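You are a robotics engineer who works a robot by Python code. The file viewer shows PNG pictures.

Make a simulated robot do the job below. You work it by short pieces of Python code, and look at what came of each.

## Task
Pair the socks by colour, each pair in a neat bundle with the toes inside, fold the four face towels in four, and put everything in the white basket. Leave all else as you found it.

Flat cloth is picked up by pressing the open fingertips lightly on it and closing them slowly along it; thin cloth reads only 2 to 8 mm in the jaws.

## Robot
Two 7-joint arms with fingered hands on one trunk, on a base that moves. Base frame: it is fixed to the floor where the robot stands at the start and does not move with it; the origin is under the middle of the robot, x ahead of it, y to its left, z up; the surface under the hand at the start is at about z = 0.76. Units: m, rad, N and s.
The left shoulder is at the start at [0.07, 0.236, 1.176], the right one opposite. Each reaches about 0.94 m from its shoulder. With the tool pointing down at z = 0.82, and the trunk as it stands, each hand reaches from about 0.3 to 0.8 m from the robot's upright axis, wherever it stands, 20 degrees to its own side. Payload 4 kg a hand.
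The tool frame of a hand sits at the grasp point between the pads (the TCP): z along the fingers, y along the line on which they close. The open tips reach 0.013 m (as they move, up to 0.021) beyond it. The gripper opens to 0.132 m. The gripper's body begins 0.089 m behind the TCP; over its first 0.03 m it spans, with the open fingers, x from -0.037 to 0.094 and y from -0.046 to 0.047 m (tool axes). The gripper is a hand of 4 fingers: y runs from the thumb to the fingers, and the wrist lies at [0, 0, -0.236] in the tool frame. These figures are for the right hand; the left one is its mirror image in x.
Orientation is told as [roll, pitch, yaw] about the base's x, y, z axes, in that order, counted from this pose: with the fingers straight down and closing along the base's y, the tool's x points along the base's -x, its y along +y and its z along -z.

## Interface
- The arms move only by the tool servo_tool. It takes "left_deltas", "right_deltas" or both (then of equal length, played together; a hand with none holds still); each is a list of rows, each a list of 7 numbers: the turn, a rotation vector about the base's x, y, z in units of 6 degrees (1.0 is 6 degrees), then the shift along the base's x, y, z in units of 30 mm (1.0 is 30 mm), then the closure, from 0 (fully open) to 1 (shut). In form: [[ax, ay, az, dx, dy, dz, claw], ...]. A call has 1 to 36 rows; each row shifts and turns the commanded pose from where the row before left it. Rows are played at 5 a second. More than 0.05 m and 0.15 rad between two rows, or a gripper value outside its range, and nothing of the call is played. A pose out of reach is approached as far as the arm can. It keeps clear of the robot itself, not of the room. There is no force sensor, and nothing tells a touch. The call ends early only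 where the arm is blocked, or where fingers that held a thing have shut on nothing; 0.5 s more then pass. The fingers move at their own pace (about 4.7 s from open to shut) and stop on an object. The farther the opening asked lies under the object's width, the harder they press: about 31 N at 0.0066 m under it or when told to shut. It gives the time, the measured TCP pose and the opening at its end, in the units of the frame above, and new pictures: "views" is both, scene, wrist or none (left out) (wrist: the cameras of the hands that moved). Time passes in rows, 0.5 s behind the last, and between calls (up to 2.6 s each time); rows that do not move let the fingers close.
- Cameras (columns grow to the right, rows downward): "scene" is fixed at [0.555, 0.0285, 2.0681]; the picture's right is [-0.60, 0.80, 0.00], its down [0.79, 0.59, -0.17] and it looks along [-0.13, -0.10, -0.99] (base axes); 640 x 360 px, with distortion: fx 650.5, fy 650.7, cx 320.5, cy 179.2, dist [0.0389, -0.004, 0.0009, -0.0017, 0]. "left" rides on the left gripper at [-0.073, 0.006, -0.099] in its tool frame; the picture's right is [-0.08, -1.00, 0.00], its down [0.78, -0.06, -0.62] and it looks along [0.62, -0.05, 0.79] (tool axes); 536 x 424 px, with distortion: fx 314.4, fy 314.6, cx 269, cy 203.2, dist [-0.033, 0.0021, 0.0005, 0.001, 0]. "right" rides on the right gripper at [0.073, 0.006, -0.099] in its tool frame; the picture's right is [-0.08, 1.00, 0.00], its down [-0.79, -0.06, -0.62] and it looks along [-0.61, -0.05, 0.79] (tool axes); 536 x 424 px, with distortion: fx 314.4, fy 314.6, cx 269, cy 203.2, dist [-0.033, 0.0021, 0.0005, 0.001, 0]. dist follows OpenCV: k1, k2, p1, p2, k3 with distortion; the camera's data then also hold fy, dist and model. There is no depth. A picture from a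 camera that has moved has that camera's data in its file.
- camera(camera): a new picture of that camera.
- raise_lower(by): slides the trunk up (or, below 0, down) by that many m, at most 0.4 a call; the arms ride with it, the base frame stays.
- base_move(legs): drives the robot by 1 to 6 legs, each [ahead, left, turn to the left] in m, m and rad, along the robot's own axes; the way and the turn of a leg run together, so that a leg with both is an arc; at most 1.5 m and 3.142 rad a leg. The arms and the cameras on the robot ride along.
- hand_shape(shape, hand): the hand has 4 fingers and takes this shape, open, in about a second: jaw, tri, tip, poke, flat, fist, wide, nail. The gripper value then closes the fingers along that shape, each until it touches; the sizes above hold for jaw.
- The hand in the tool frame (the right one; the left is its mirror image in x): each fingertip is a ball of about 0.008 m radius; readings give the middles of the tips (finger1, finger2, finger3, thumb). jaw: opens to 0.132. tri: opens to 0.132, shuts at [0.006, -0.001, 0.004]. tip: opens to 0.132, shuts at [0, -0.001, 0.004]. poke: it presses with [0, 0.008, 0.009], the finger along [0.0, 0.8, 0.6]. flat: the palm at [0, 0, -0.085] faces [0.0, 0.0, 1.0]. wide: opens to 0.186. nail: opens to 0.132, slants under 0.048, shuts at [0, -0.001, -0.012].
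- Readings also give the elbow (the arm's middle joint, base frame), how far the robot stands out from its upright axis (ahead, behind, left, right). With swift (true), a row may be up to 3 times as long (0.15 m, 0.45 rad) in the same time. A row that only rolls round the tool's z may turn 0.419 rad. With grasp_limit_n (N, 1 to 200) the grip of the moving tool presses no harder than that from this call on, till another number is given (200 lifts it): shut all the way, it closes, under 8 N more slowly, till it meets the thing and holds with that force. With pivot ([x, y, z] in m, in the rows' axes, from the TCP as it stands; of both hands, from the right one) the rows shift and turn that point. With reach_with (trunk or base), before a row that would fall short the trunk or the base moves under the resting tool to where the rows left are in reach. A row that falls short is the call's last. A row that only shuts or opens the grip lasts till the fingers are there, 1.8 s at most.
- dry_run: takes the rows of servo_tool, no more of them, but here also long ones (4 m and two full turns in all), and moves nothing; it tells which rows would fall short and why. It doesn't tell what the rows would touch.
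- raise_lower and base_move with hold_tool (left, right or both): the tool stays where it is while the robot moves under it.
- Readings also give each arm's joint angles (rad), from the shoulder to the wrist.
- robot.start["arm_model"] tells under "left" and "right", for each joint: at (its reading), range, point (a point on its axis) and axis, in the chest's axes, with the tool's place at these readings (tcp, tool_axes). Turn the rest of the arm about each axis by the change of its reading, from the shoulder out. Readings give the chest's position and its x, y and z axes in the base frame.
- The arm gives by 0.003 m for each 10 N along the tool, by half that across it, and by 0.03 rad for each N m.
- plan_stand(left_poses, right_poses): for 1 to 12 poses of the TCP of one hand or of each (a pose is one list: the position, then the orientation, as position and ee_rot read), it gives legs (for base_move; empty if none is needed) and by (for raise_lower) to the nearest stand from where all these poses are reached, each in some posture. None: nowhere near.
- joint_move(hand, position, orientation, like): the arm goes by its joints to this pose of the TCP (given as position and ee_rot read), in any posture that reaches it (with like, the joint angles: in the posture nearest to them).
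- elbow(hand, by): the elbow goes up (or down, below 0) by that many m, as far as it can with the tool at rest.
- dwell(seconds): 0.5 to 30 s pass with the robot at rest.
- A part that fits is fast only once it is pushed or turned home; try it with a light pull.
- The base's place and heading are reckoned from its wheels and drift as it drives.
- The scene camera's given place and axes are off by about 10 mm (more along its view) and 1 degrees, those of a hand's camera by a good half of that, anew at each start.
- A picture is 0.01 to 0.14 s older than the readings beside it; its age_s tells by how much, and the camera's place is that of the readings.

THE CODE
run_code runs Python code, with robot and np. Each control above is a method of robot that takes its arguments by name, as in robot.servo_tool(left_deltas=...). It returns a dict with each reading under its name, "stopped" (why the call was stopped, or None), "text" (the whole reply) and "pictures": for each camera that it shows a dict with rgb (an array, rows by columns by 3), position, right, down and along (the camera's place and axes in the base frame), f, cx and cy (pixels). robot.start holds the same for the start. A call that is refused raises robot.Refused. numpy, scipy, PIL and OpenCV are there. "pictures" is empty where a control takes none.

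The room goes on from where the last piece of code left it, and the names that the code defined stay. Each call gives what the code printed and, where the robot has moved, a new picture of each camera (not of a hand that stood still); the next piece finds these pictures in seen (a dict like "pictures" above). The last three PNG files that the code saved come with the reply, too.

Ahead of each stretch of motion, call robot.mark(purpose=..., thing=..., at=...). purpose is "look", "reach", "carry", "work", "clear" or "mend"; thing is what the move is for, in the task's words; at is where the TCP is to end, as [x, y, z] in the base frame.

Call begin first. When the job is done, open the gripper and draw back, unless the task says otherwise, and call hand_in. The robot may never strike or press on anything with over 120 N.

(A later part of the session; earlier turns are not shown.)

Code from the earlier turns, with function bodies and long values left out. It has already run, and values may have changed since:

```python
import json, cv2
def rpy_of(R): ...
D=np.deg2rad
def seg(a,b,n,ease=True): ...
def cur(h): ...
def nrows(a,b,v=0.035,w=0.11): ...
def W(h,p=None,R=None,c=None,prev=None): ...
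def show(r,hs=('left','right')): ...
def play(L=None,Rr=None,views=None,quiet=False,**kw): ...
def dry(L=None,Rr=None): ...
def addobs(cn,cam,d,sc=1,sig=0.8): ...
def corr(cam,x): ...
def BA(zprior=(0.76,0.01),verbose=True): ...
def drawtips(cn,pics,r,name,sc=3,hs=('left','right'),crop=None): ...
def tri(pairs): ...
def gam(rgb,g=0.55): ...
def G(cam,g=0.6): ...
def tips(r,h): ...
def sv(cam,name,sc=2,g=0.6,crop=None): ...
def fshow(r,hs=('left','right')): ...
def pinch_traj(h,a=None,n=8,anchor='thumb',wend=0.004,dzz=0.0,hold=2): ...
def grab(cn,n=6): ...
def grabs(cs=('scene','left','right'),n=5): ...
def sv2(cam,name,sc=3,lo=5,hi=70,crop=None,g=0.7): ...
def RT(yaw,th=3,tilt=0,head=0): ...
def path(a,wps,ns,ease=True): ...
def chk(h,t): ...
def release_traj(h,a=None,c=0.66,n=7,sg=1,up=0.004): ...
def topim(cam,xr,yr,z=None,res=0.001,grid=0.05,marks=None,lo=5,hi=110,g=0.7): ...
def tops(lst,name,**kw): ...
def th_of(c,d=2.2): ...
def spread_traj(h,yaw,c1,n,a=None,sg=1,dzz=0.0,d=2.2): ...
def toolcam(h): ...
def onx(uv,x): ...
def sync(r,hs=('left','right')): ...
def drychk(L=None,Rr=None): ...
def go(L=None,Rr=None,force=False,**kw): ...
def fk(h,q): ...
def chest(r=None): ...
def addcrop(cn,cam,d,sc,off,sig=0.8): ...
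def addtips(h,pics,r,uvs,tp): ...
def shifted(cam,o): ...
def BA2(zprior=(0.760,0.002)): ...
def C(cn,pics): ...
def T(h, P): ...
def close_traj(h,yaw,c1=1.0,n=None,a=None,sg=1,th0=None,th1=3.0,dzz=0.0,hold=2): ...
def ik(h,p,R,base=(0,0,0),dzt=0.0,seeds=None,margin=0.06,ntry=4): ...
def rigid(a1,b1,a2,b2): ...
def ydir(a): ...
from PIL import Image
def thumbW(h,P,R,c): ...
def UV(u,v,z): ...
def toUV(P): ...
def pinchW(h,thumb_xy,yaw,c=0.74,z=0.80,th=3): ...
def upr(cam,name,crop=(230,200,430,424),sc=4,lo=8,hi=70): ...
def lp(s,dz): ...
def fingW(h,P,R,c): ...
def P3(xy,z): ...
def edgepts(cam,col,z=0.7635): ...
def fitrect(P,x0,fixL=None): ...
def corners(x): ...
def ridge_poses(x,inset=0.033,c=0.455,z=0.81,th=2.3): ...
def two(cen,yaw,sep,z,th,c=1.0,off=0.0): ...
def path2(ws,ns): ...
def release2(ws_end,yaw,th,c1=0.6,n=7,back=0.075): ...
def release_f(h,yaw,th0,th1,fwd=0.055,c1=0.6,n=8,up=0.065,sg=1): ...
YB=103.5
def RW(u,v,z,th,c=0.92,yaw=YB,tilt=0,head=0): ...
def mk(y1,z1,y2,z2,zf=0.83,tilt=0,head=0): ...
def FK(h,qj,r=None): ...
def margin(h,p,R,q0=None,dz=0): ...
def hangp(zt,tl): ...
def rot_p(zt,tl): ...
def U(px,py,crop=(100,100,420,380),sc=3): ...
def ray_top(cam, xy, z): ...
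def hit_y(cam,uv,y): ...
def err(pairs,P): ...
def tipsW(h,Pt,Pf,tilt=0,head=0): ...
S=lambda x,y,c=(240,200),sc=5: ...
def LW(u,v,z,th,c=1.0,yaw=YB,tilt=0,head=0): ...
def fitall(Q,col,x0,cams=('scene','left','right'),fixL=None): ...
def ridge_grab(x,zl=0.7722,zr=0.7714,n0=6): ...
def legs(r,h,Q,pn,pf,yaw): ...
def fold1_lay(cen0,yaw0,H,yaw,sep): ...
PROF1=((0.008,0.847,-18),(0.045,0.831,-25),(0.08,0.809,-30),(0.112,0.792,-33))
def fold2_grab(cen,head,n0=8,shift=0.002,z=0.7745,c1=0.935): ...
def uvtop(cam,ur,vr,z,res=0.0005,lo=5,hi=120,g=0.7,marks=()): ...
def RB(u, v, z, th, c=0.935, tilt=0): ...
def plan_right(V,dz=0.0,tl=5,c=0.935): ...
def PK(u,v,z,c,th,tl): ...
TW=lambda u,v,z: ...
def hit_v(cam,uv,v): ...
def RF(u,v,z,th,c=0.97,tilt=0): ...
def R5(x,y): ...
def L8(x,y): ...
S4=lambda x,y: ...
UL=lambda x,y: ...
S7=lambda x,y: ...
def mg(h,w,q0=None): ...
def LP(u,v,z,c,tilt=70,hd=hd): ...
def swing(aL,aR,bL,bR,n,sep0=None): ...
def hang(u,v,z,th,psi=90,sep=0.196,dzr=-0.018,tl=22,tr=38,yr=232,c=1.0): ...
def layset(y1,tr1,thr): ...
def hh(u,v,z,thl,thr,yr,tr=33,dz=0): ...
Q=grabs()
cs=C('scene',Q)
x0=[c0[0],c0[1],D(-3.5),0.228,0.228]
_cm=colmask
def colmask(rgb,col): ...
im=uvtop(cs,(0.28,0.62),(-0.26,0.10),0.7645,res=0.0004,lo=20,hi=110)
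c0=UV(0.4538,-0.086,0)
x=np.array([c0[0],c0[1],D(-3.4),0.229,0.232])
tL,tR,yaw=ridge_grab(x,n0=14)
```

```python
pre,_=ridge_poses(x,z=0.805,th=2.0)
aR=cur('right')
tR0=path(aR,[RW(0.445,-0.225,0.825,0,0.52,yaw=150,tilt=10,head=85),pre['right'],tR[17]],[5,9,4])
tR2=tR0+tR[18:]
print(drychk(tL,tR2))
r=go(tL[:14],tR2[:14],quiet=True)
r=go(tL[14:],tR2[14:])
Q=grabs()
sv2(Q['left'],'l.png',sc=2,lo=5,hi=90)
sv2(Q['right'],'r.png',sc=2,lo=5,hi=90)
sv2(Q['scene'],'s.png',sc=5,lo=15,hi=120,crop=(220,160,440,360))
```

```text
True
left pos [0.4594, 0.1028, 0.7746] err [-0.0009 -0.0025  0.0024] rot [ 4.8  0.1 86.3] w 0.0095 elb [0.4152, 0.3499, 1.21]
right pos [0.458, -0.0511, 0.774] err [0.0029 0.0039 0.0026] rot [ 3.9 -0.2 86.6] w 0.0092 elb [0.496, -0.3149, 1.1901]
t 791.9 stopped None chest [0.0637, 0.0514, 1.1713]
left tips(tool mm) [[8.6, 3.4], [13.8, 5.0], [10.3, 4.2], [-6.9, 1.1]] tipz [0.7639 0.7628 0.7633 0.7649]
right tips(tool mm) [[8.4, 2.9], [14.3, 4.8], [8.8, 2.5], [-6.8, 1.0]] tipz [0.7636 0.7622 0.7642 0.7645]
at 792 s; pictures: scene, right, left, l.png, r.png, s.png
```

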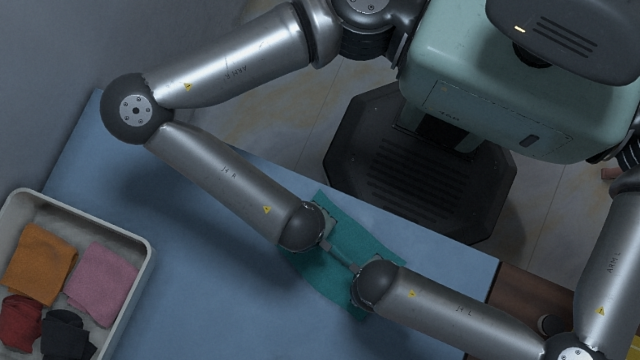

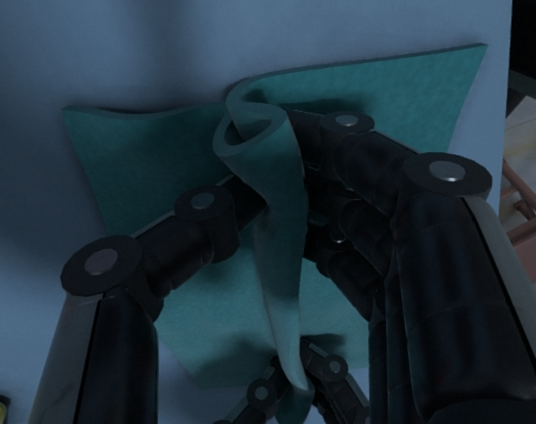

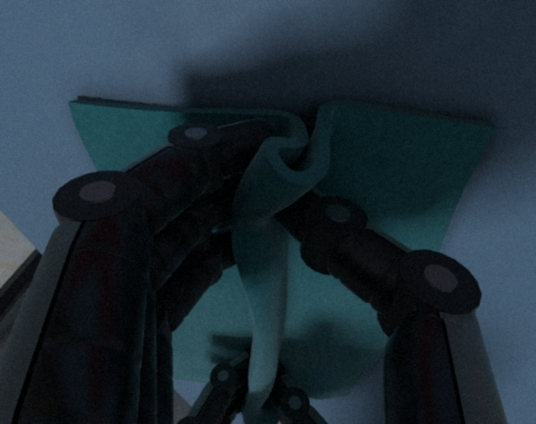

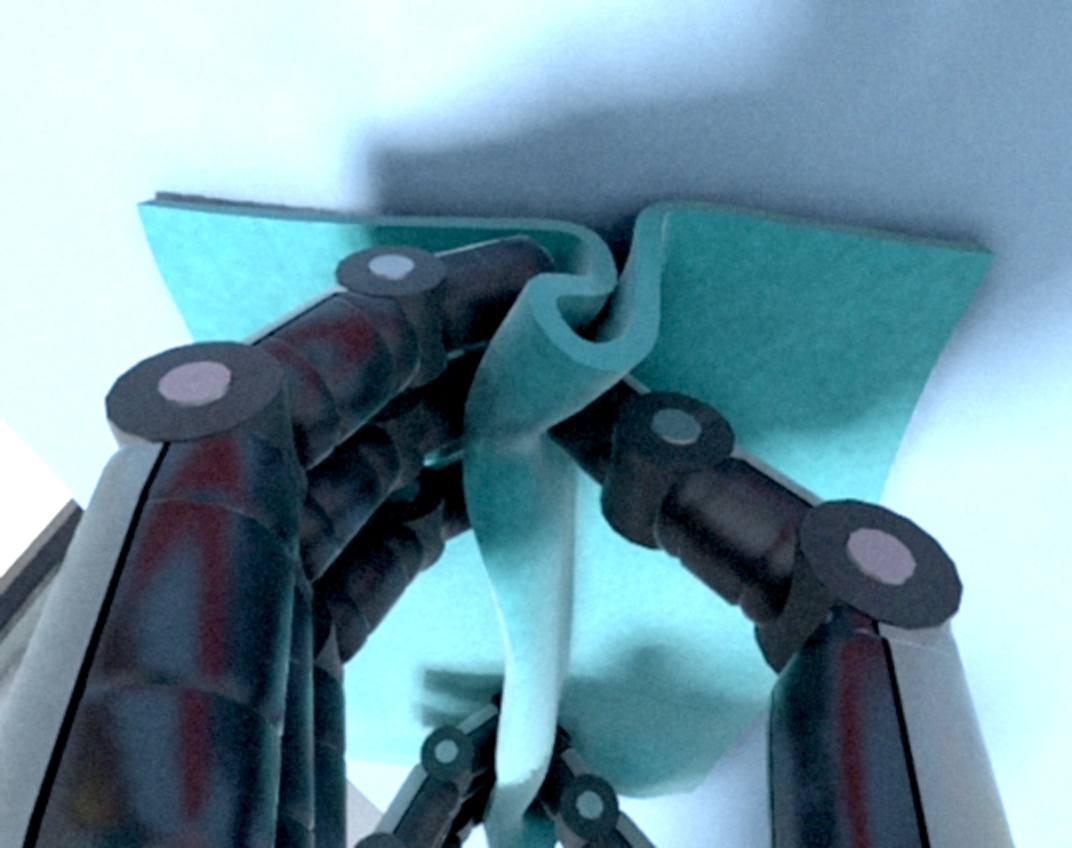

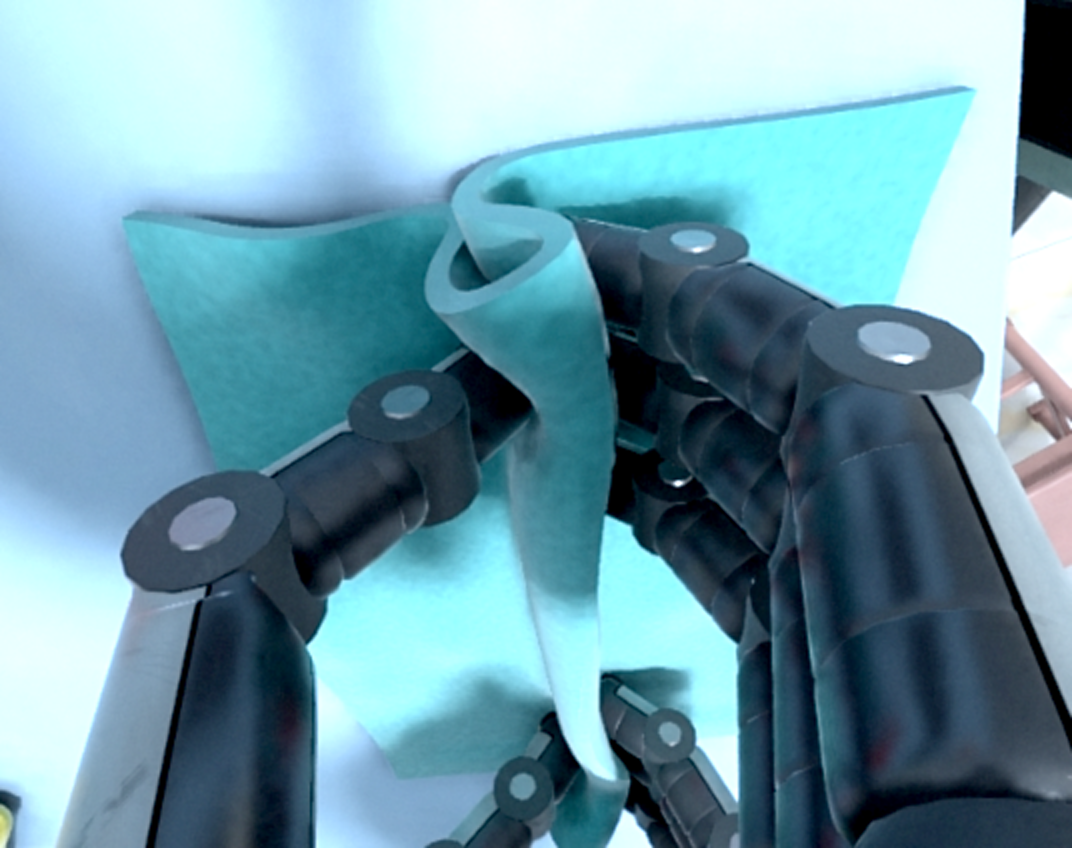

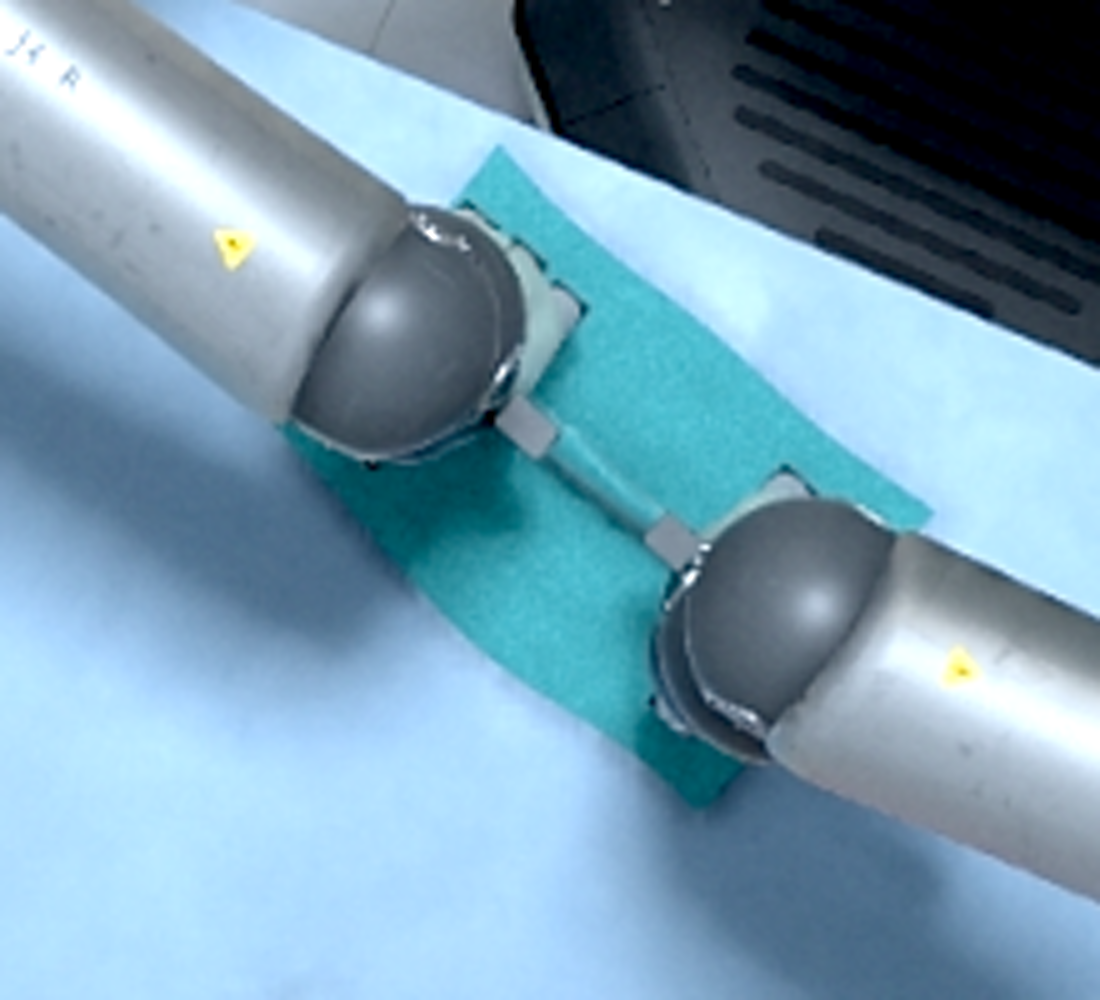

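```python
legs(r,'left',Q,(140,203),(990,253),yaw); legs(r,'right',Q,(973,90),(124,218),yaw)
sep=x[4]-0.066; H=UV(0.60,-0.085,0)[:2]
upp,_=fold1_lay(x[:2],yaw,H,104,sep)
L=path(cur('left'),[two(x[:2]+(H-x[:2])*0.25,yaw+(104-yaw)*0.2,sep,0.825,2)['left'],upp[0][-1]],[4,7])
R_=path(cur('right'),[two(x[:2]+(H-x[:2])*0.25,yaw+(104-yaw)*0.2,sep,0.825,2)['right'],upp[1][-1]],[4,7])
robot.mark(purpose='work',thing='teal face towel, first fold',at=[float(v) for v in R_[-1][0]])
r=go(L,R_)
Q=grabs()
sv2(Q['left'],'l.png',sc=2,lo=5,hi=90)
sv2(Q['right'],'r.png',sc=2,lo=5,hi=90)
```

```text
left near -0.0747 far 0.0742 side [0.0281 0.0342] mid [0.4614 0.1025 0.772 ]
right near -0.0743 far 0.0702 side [-0.044 -0.037] mid [ 0.455  -0.0569  0.771 ]
left pos [0.5859, 0.1374, 0.8734] err [-0.0001 -0.0026  0.0014] rot [-5.70e+00 -1.00e-01  1.04e+02] w 0.0024 elb [0.4022, 0.36, 1.265]
right pos [0.634, -0.0121, 0.8726] err [0.0032 0.0036 0.0018] rot [ -6.9  -0.3 103.9] w 0.0041 elb [0.4978, -0.2779, 1.264]
t 794.7 stopped None chest [0.065, 0.0519, 1.1707]
left tips(tool mm) [[5.6, 2.8], [14.2, 6.1], [8.0, 4.4], [-5.5, 2.1]] tipz [0.8621 0.8579 0.8602 0.8639]
right tips(tool mm) [[6.5, 2.7], [12.7, 6.9], [6.5, 4.0], [-6.6, 1.8]] tipz [0.861  0.8562 0.86   0.8636]
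at 796 s; pictures: scene, right, left, l.png, r.png
```

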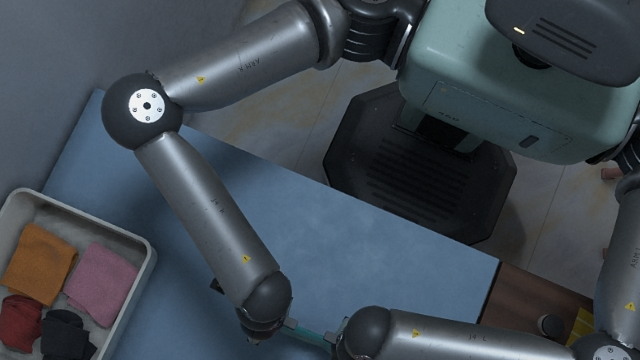

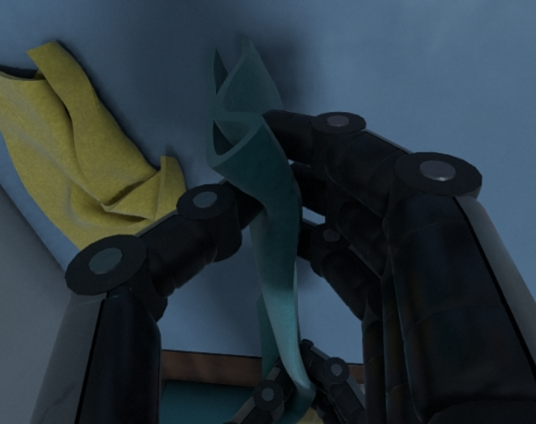

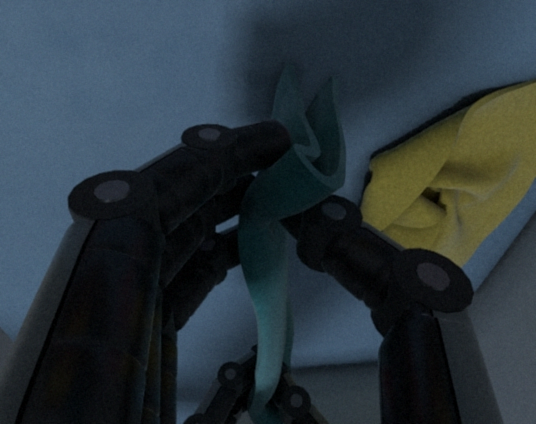

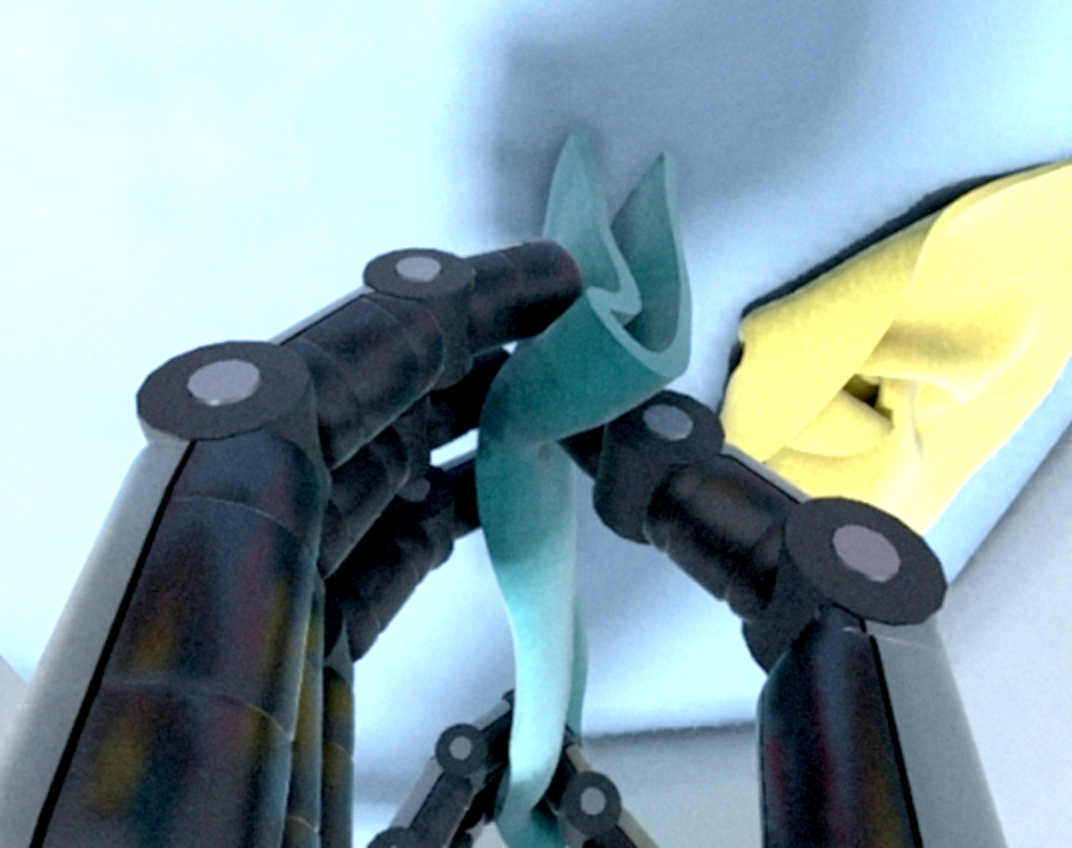

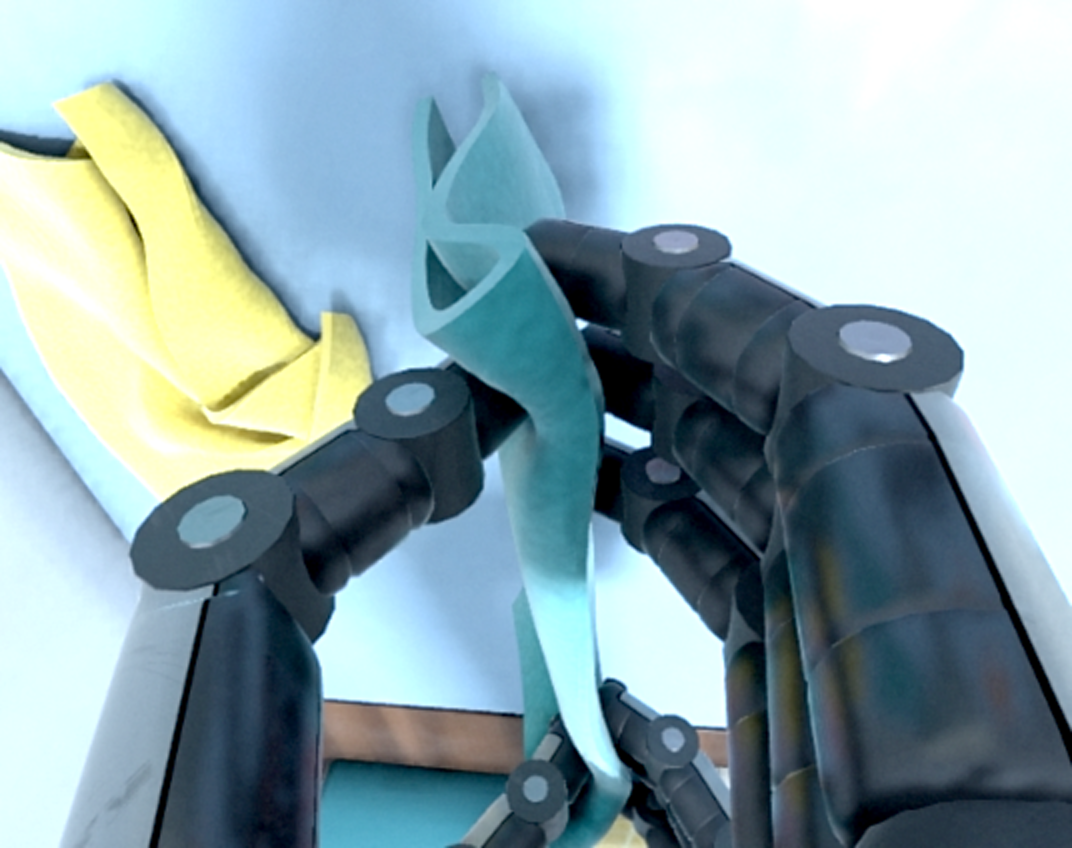

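```python
dd=np.array([np.cos(D(194)),np.sin(D(194))])
ws2=[two(H+dd*o,104,sep,z,th) for o,z,th in PROF1]
L,R_=path2(ws2,[3,4,3,4])
robot.mark(purpose='work',thing='teal face towel, first fold',at=[float(v) for v in R_[-1][0]])
r=go(L,R_)
Q=grabs(('left','right'))
sv2(Q['left'],'l.png',sc=2,lo=5,hi=90)
sv2(Q['right'],'r.png',sc=2,lo=5,hi=90)
```

```text
left pos [0.4683, 0.108, 0.7938] err [-0.0013 -0.0029  0.0018] rot [-3.26e+01 -1.00e-01  1.04e+02] w 0.0024 elb [0.4109, 0.253, 1.242]
right pos [0.5169, -0.0423, 0.7923] err [0.0025 0.0024 0.0015] rot [-33.8  -0.5 104.2] w 0.0024 elb [0.5019, -0.3019, 1.183]
t 799.1 stopped None chest [0.0638, 0.0506, 1.1718]
left tips(tool mm) [[4.0, 3.5], [13.2, 6.4], [8.0, 4.4], [-7.6, 1.9]] tipz [0.7807 0.7733 0.7778 0.7883]
right tips(tool mm) [[5.5, 2.7], [12.7, 6.9], [5.7, 3.7], [-6.6, 1.8]] tipz [0.7788 0.7715 0.7783 0.7865]
at 799 s; pictures: scene, right, left, l.png, r.png
```

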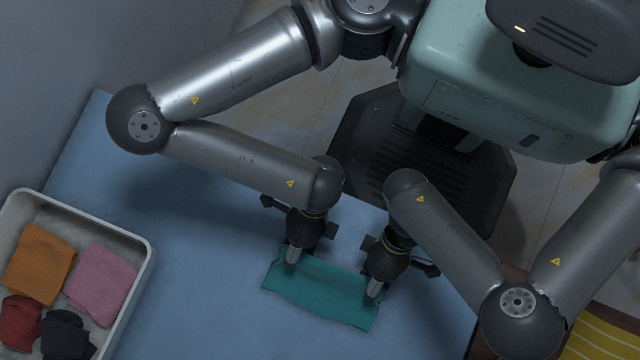

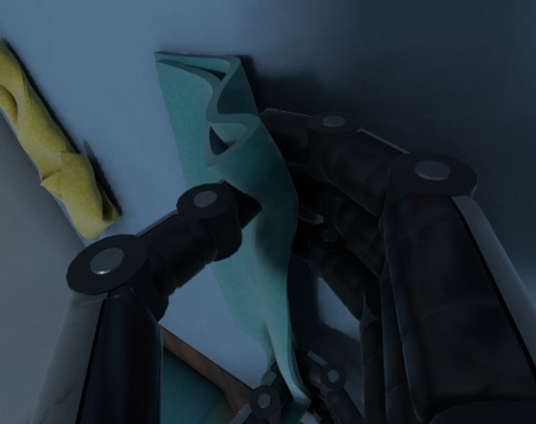

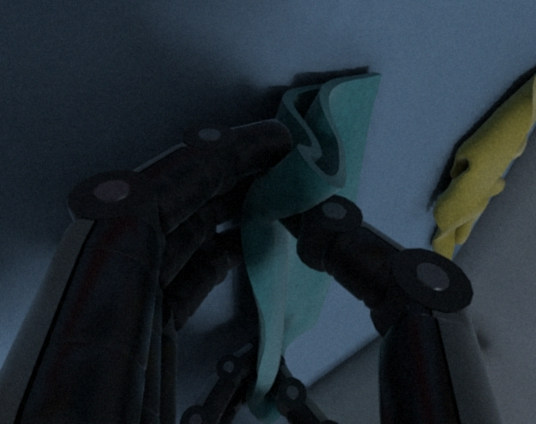

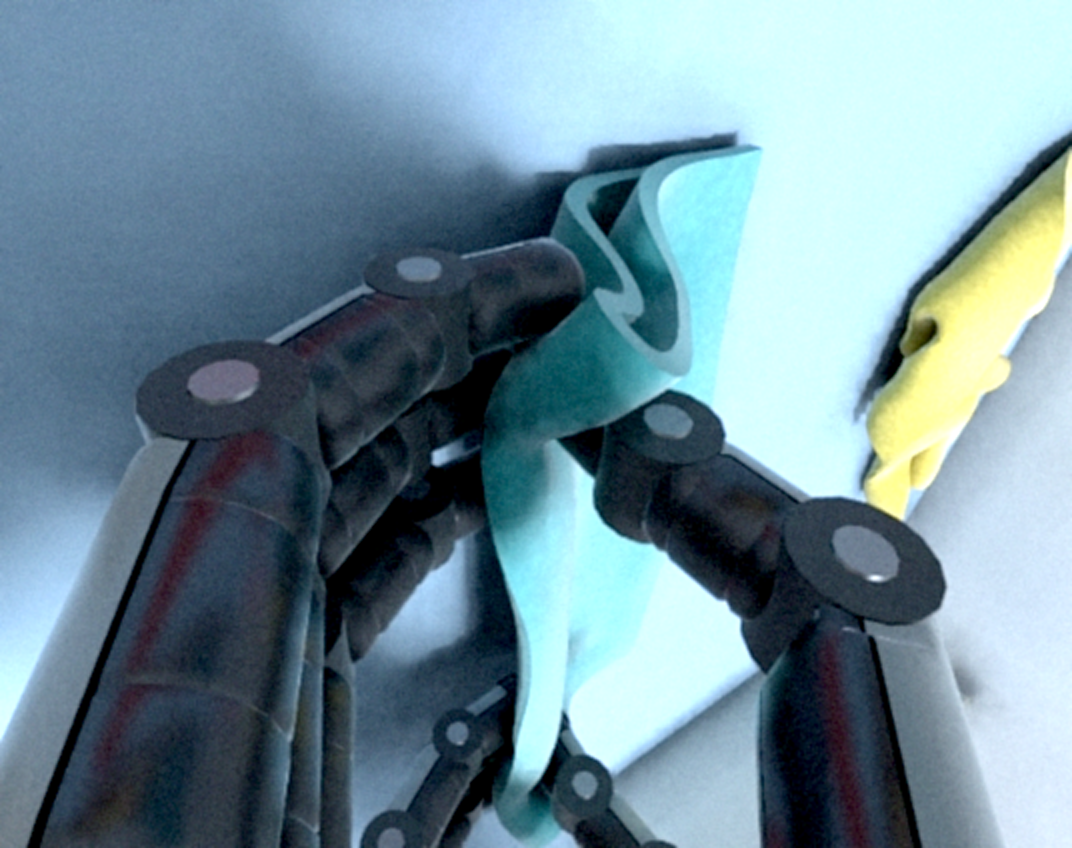

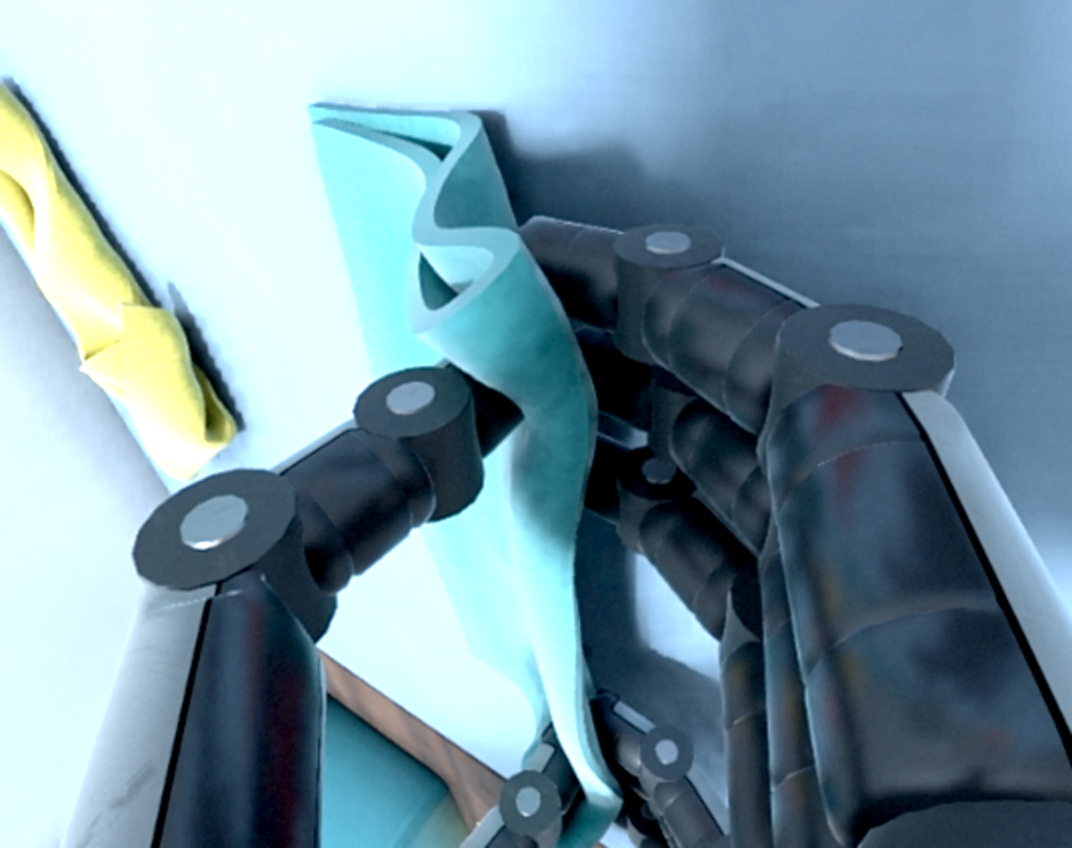

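```python
L=release_f('left',104,-33,-15); R_=release_f('right',104,-33,-15)
wl=LW(0.52,0.10,0.88,0,0.45,yaw=104,tilt=15,head=-76)
L+=seg(L[-1],wl,5); 
wr=RW(0.49,-0.19,0.865,0,0.42,yaw=135)
R_+=seg(R_[-1],wr,5)
robot.mark(purpose='clear',thing='teal face towel',at=[float(v) for v in R_[-1][0]])
r=go(L,R_)
Q=grabs()
sv2(Q['left'],'l.png',sc=2,lo=5,hi=90)
sv2(Q['right'],'r.png',sc=2,lo=5,hi=90)
Image.fromarray(np.hstack([uvtop(C(c,Q),(0.40,0.64),(-0.25,0.08),0.769,res=0.0005,lo=15,hi=110) for c in ('scene','right')])).save('t.png')
```

```text
left pos [0.476, 0.2174, 0.8802] err [-0.0013 -0.0013  0.0012] rot [1.000e-01 1.470e+01 1.038e+02] w 0.0687 elb [0.315, 0.532, 1.258]
right pos [0.523, -0.0613, 0.8645] err [0.0025 0.0036 0.0015] rot [ -1.1  -0.3 135.1] w 0.07 elb [0.4721, -0.3361, 1.26]
t 803.1 stopped None chest [0.064, 0.0524, 1.1706]
left tips(tool mm) [[42.9, 6.7], [42.7, 5.9], [43.2, 6.4], [-43.2, 4.3]] tipz [0.8599 0.8665 0.8721 0.868 ]
right tips(tool mm) [[42.5, 6.2], [43.1, 5.7], [43.2, 6.1], [-43.6, 4.1]] tipz [0.8494 0.85   0.8497 0.8532]
at 803 s; pictures: scene, right, left, l.png, r.png, t.png
```

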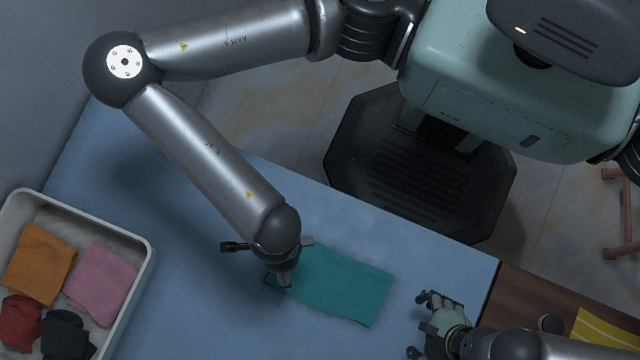

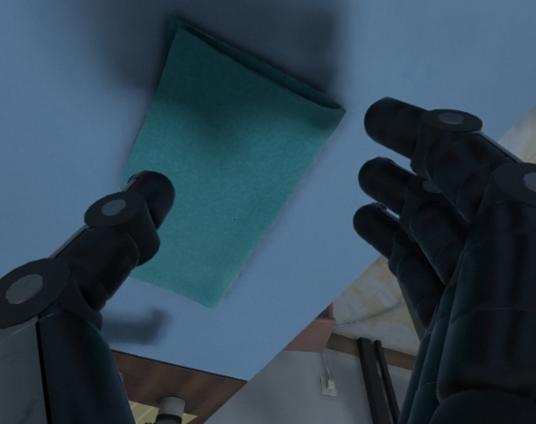

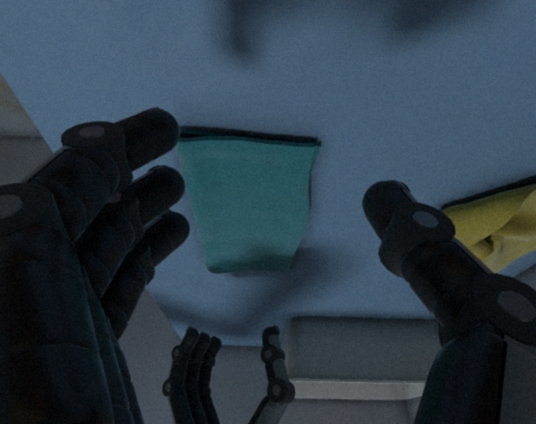

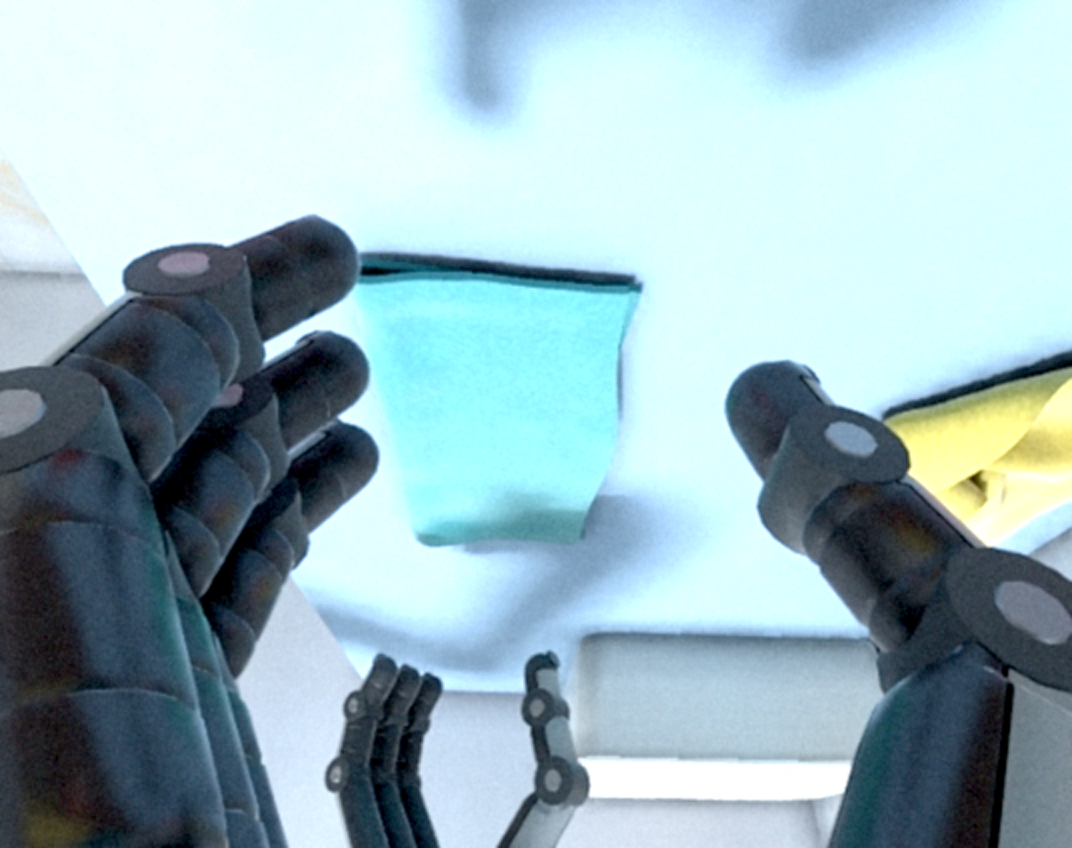

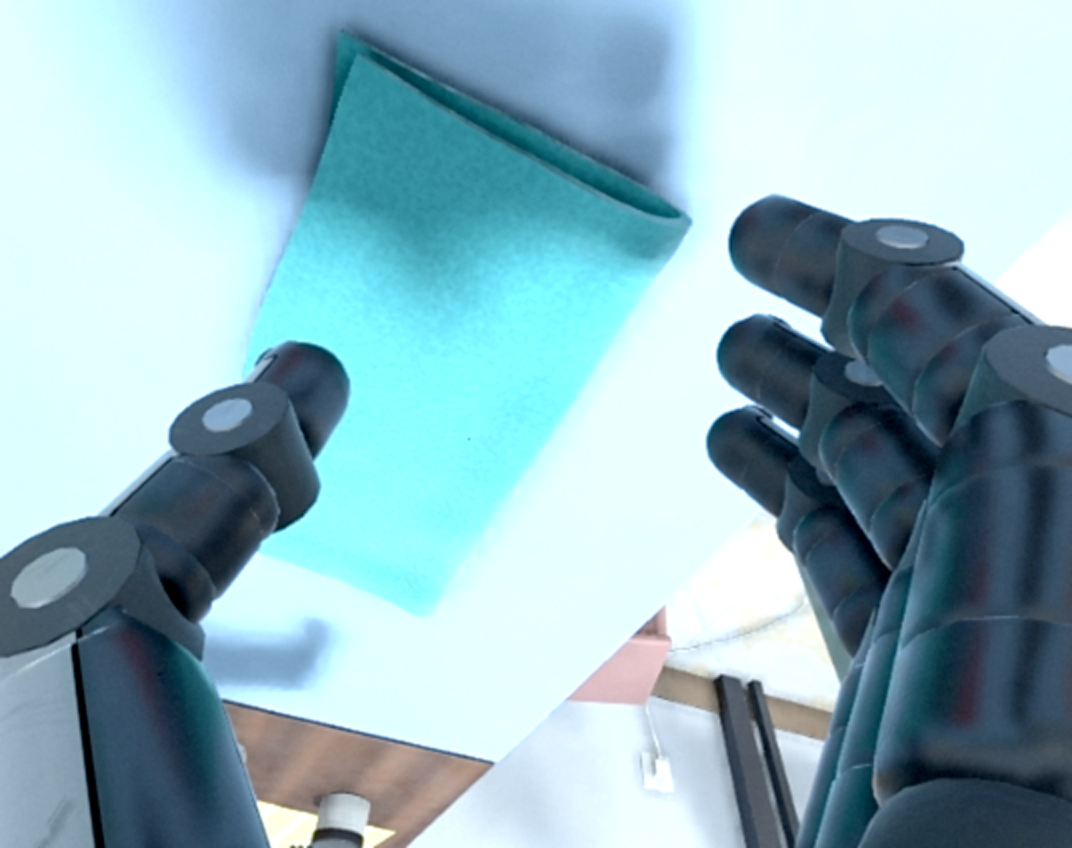

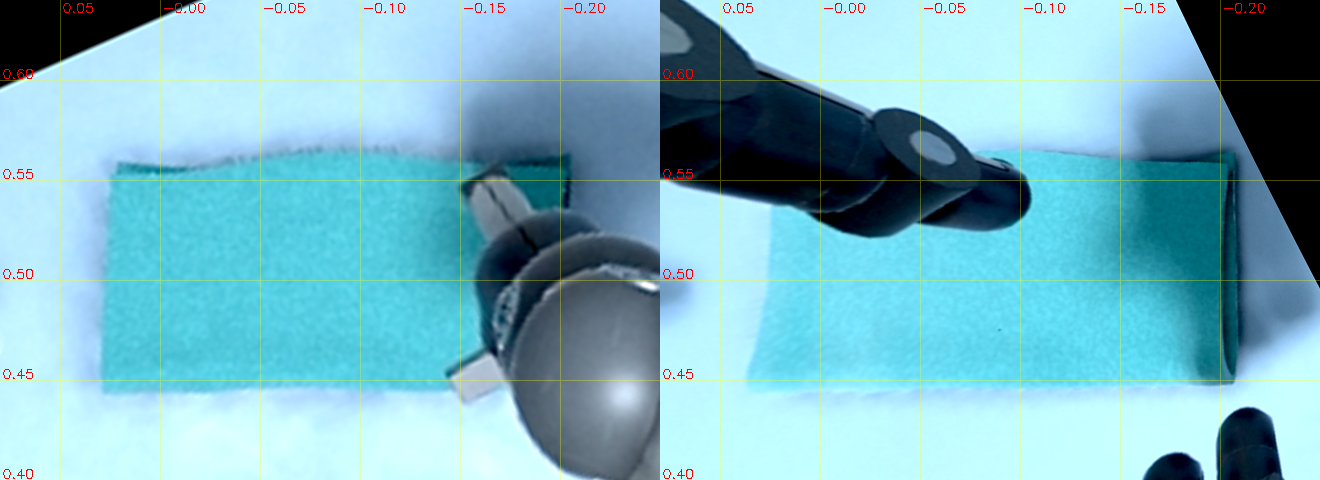

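```python
print(YB)
cen=UV(0.503,-0.0895,0)[:2]
t,yaw=fold2_grab(cen,284.5,n0=9)
robot.mark(purpose='reach',thing='teal face towel, second fold',at=[float(v) for v in t[-1][0]])
r=go(None,t)
Q=grabs()
sv2(Q['left'],'l.png',sc=4,lo=5,hi=90,crop=(140,80,400,330))
sv2(Q['right'],'r.png',sc=2,lo=5,hi=90)
sv2(Q['scene'],'s.png',sc=5,lo=15,hi=120,crop=(220,190,440,360))
```

```text
103.5
right pos [0.5123, 0.0416, 0.7775] err [0.0031 0.0038 0.003 ] rot [   2.9    0.2 -165.6] w 0.0197 elb [0.526, -0.1892, 1.231]
t 809.8 stopped None chest [0.0638, 0.0528, 1.1711]
right tips(tool mm) [[16.7, 4.0], [18.8, 4.8], [17.3, 3.6], [-12.8, 1.2]] tipz [0.7664 0.7657 0.7667 0.7676]
at 810 s; pictures: scene, right, l.png, r.png, s.png
```

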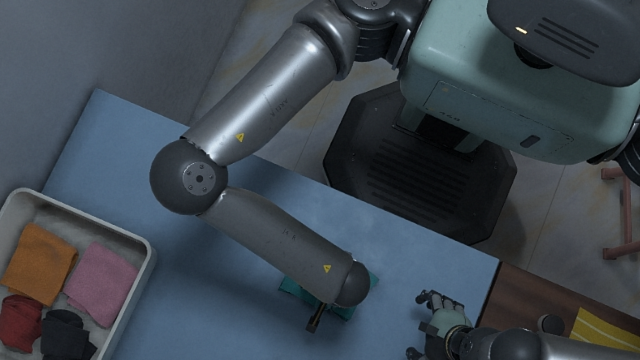

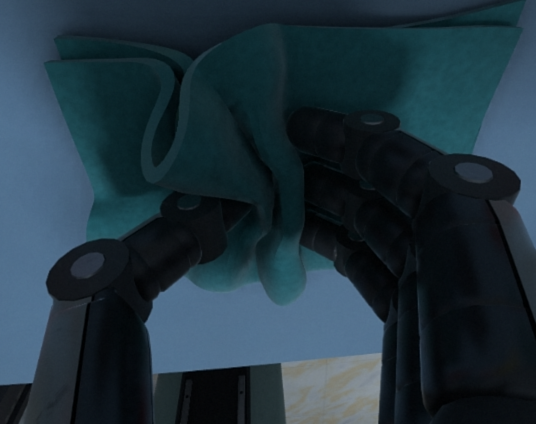

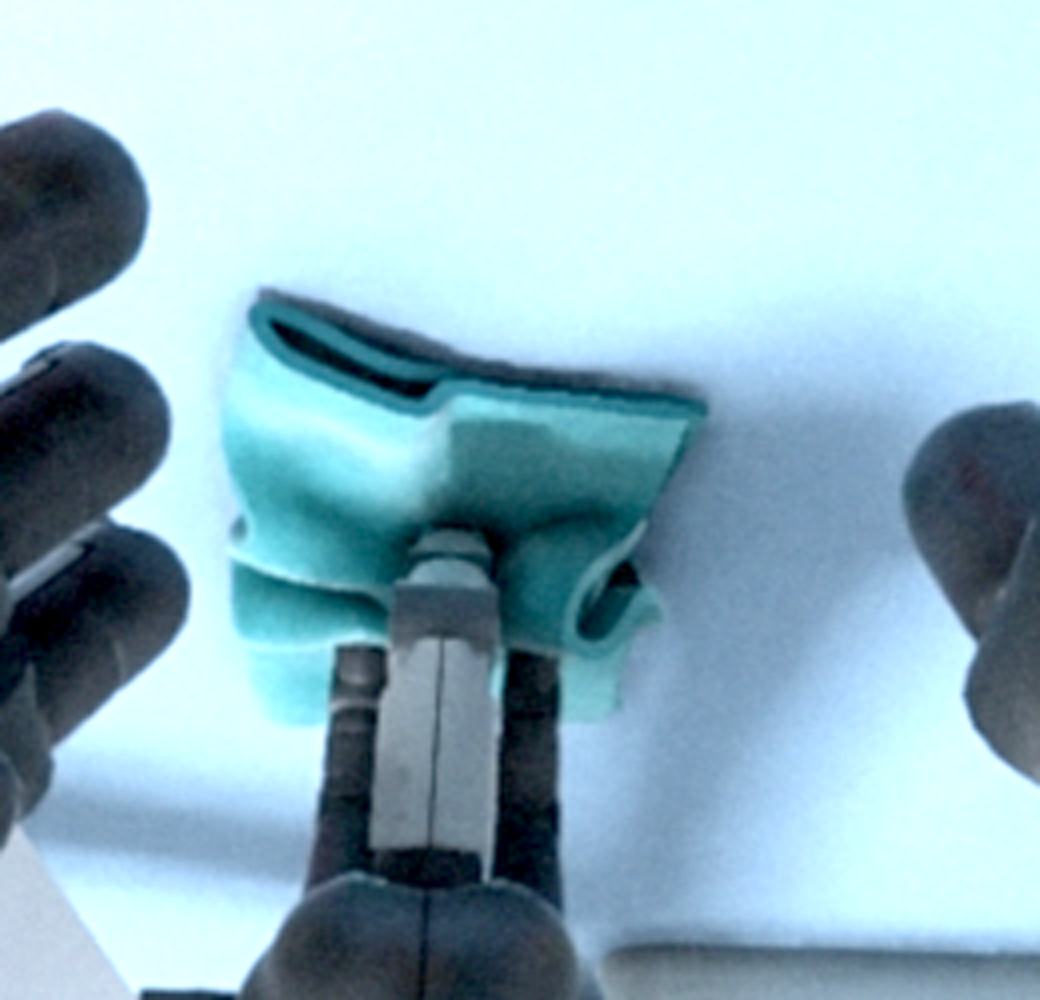

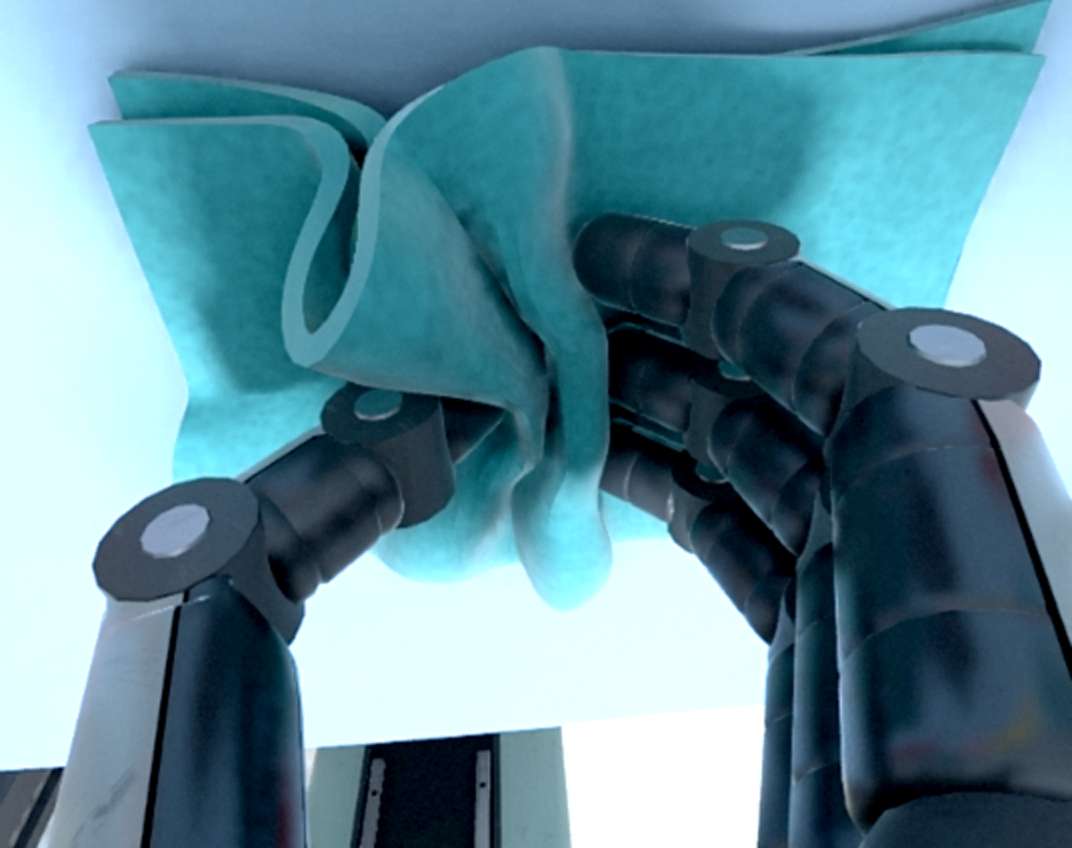

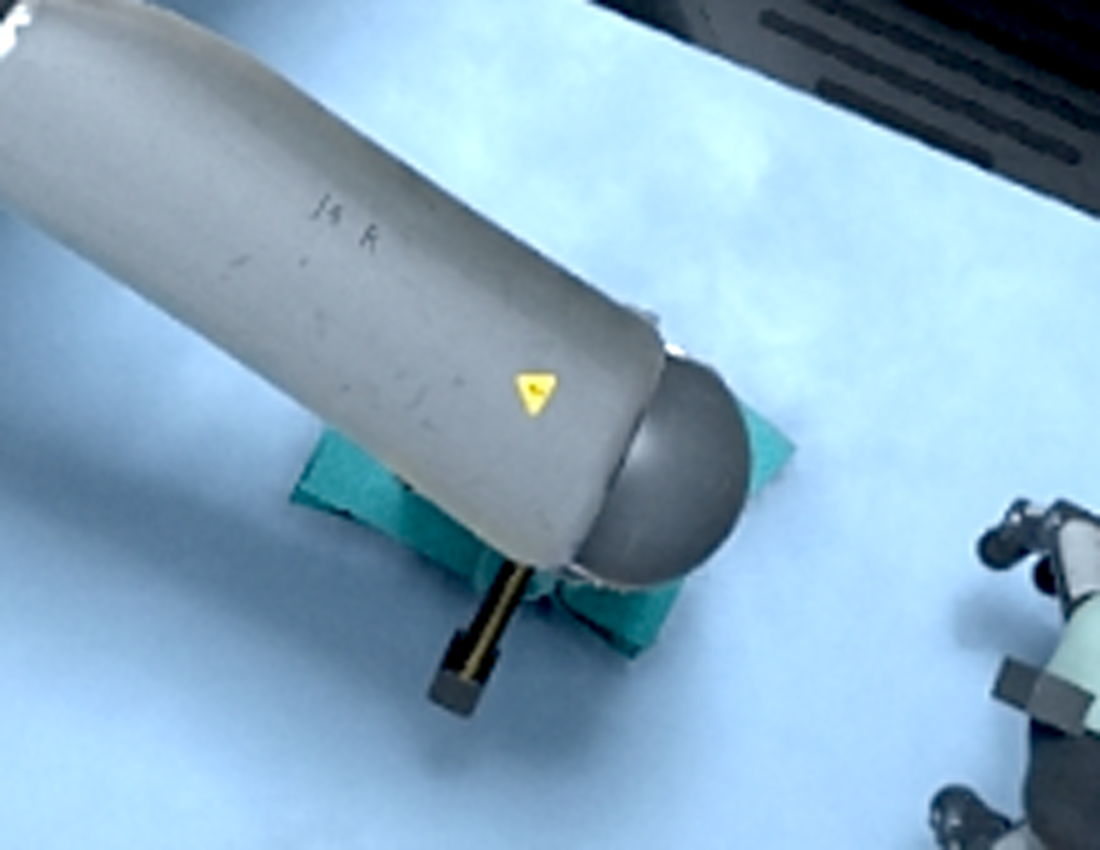

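```python
Q=grabs(n=10)
sv2(Q['right'],'r.png',sc=4,lo=8,hi=70,crop=(110,0,360,320))
upr(Q['left'],'l.png',crop=(185,140,325,270),sc=8,lo=5,hi=90)
```

```text
at 810 s; pictures: r.png, l.png
```

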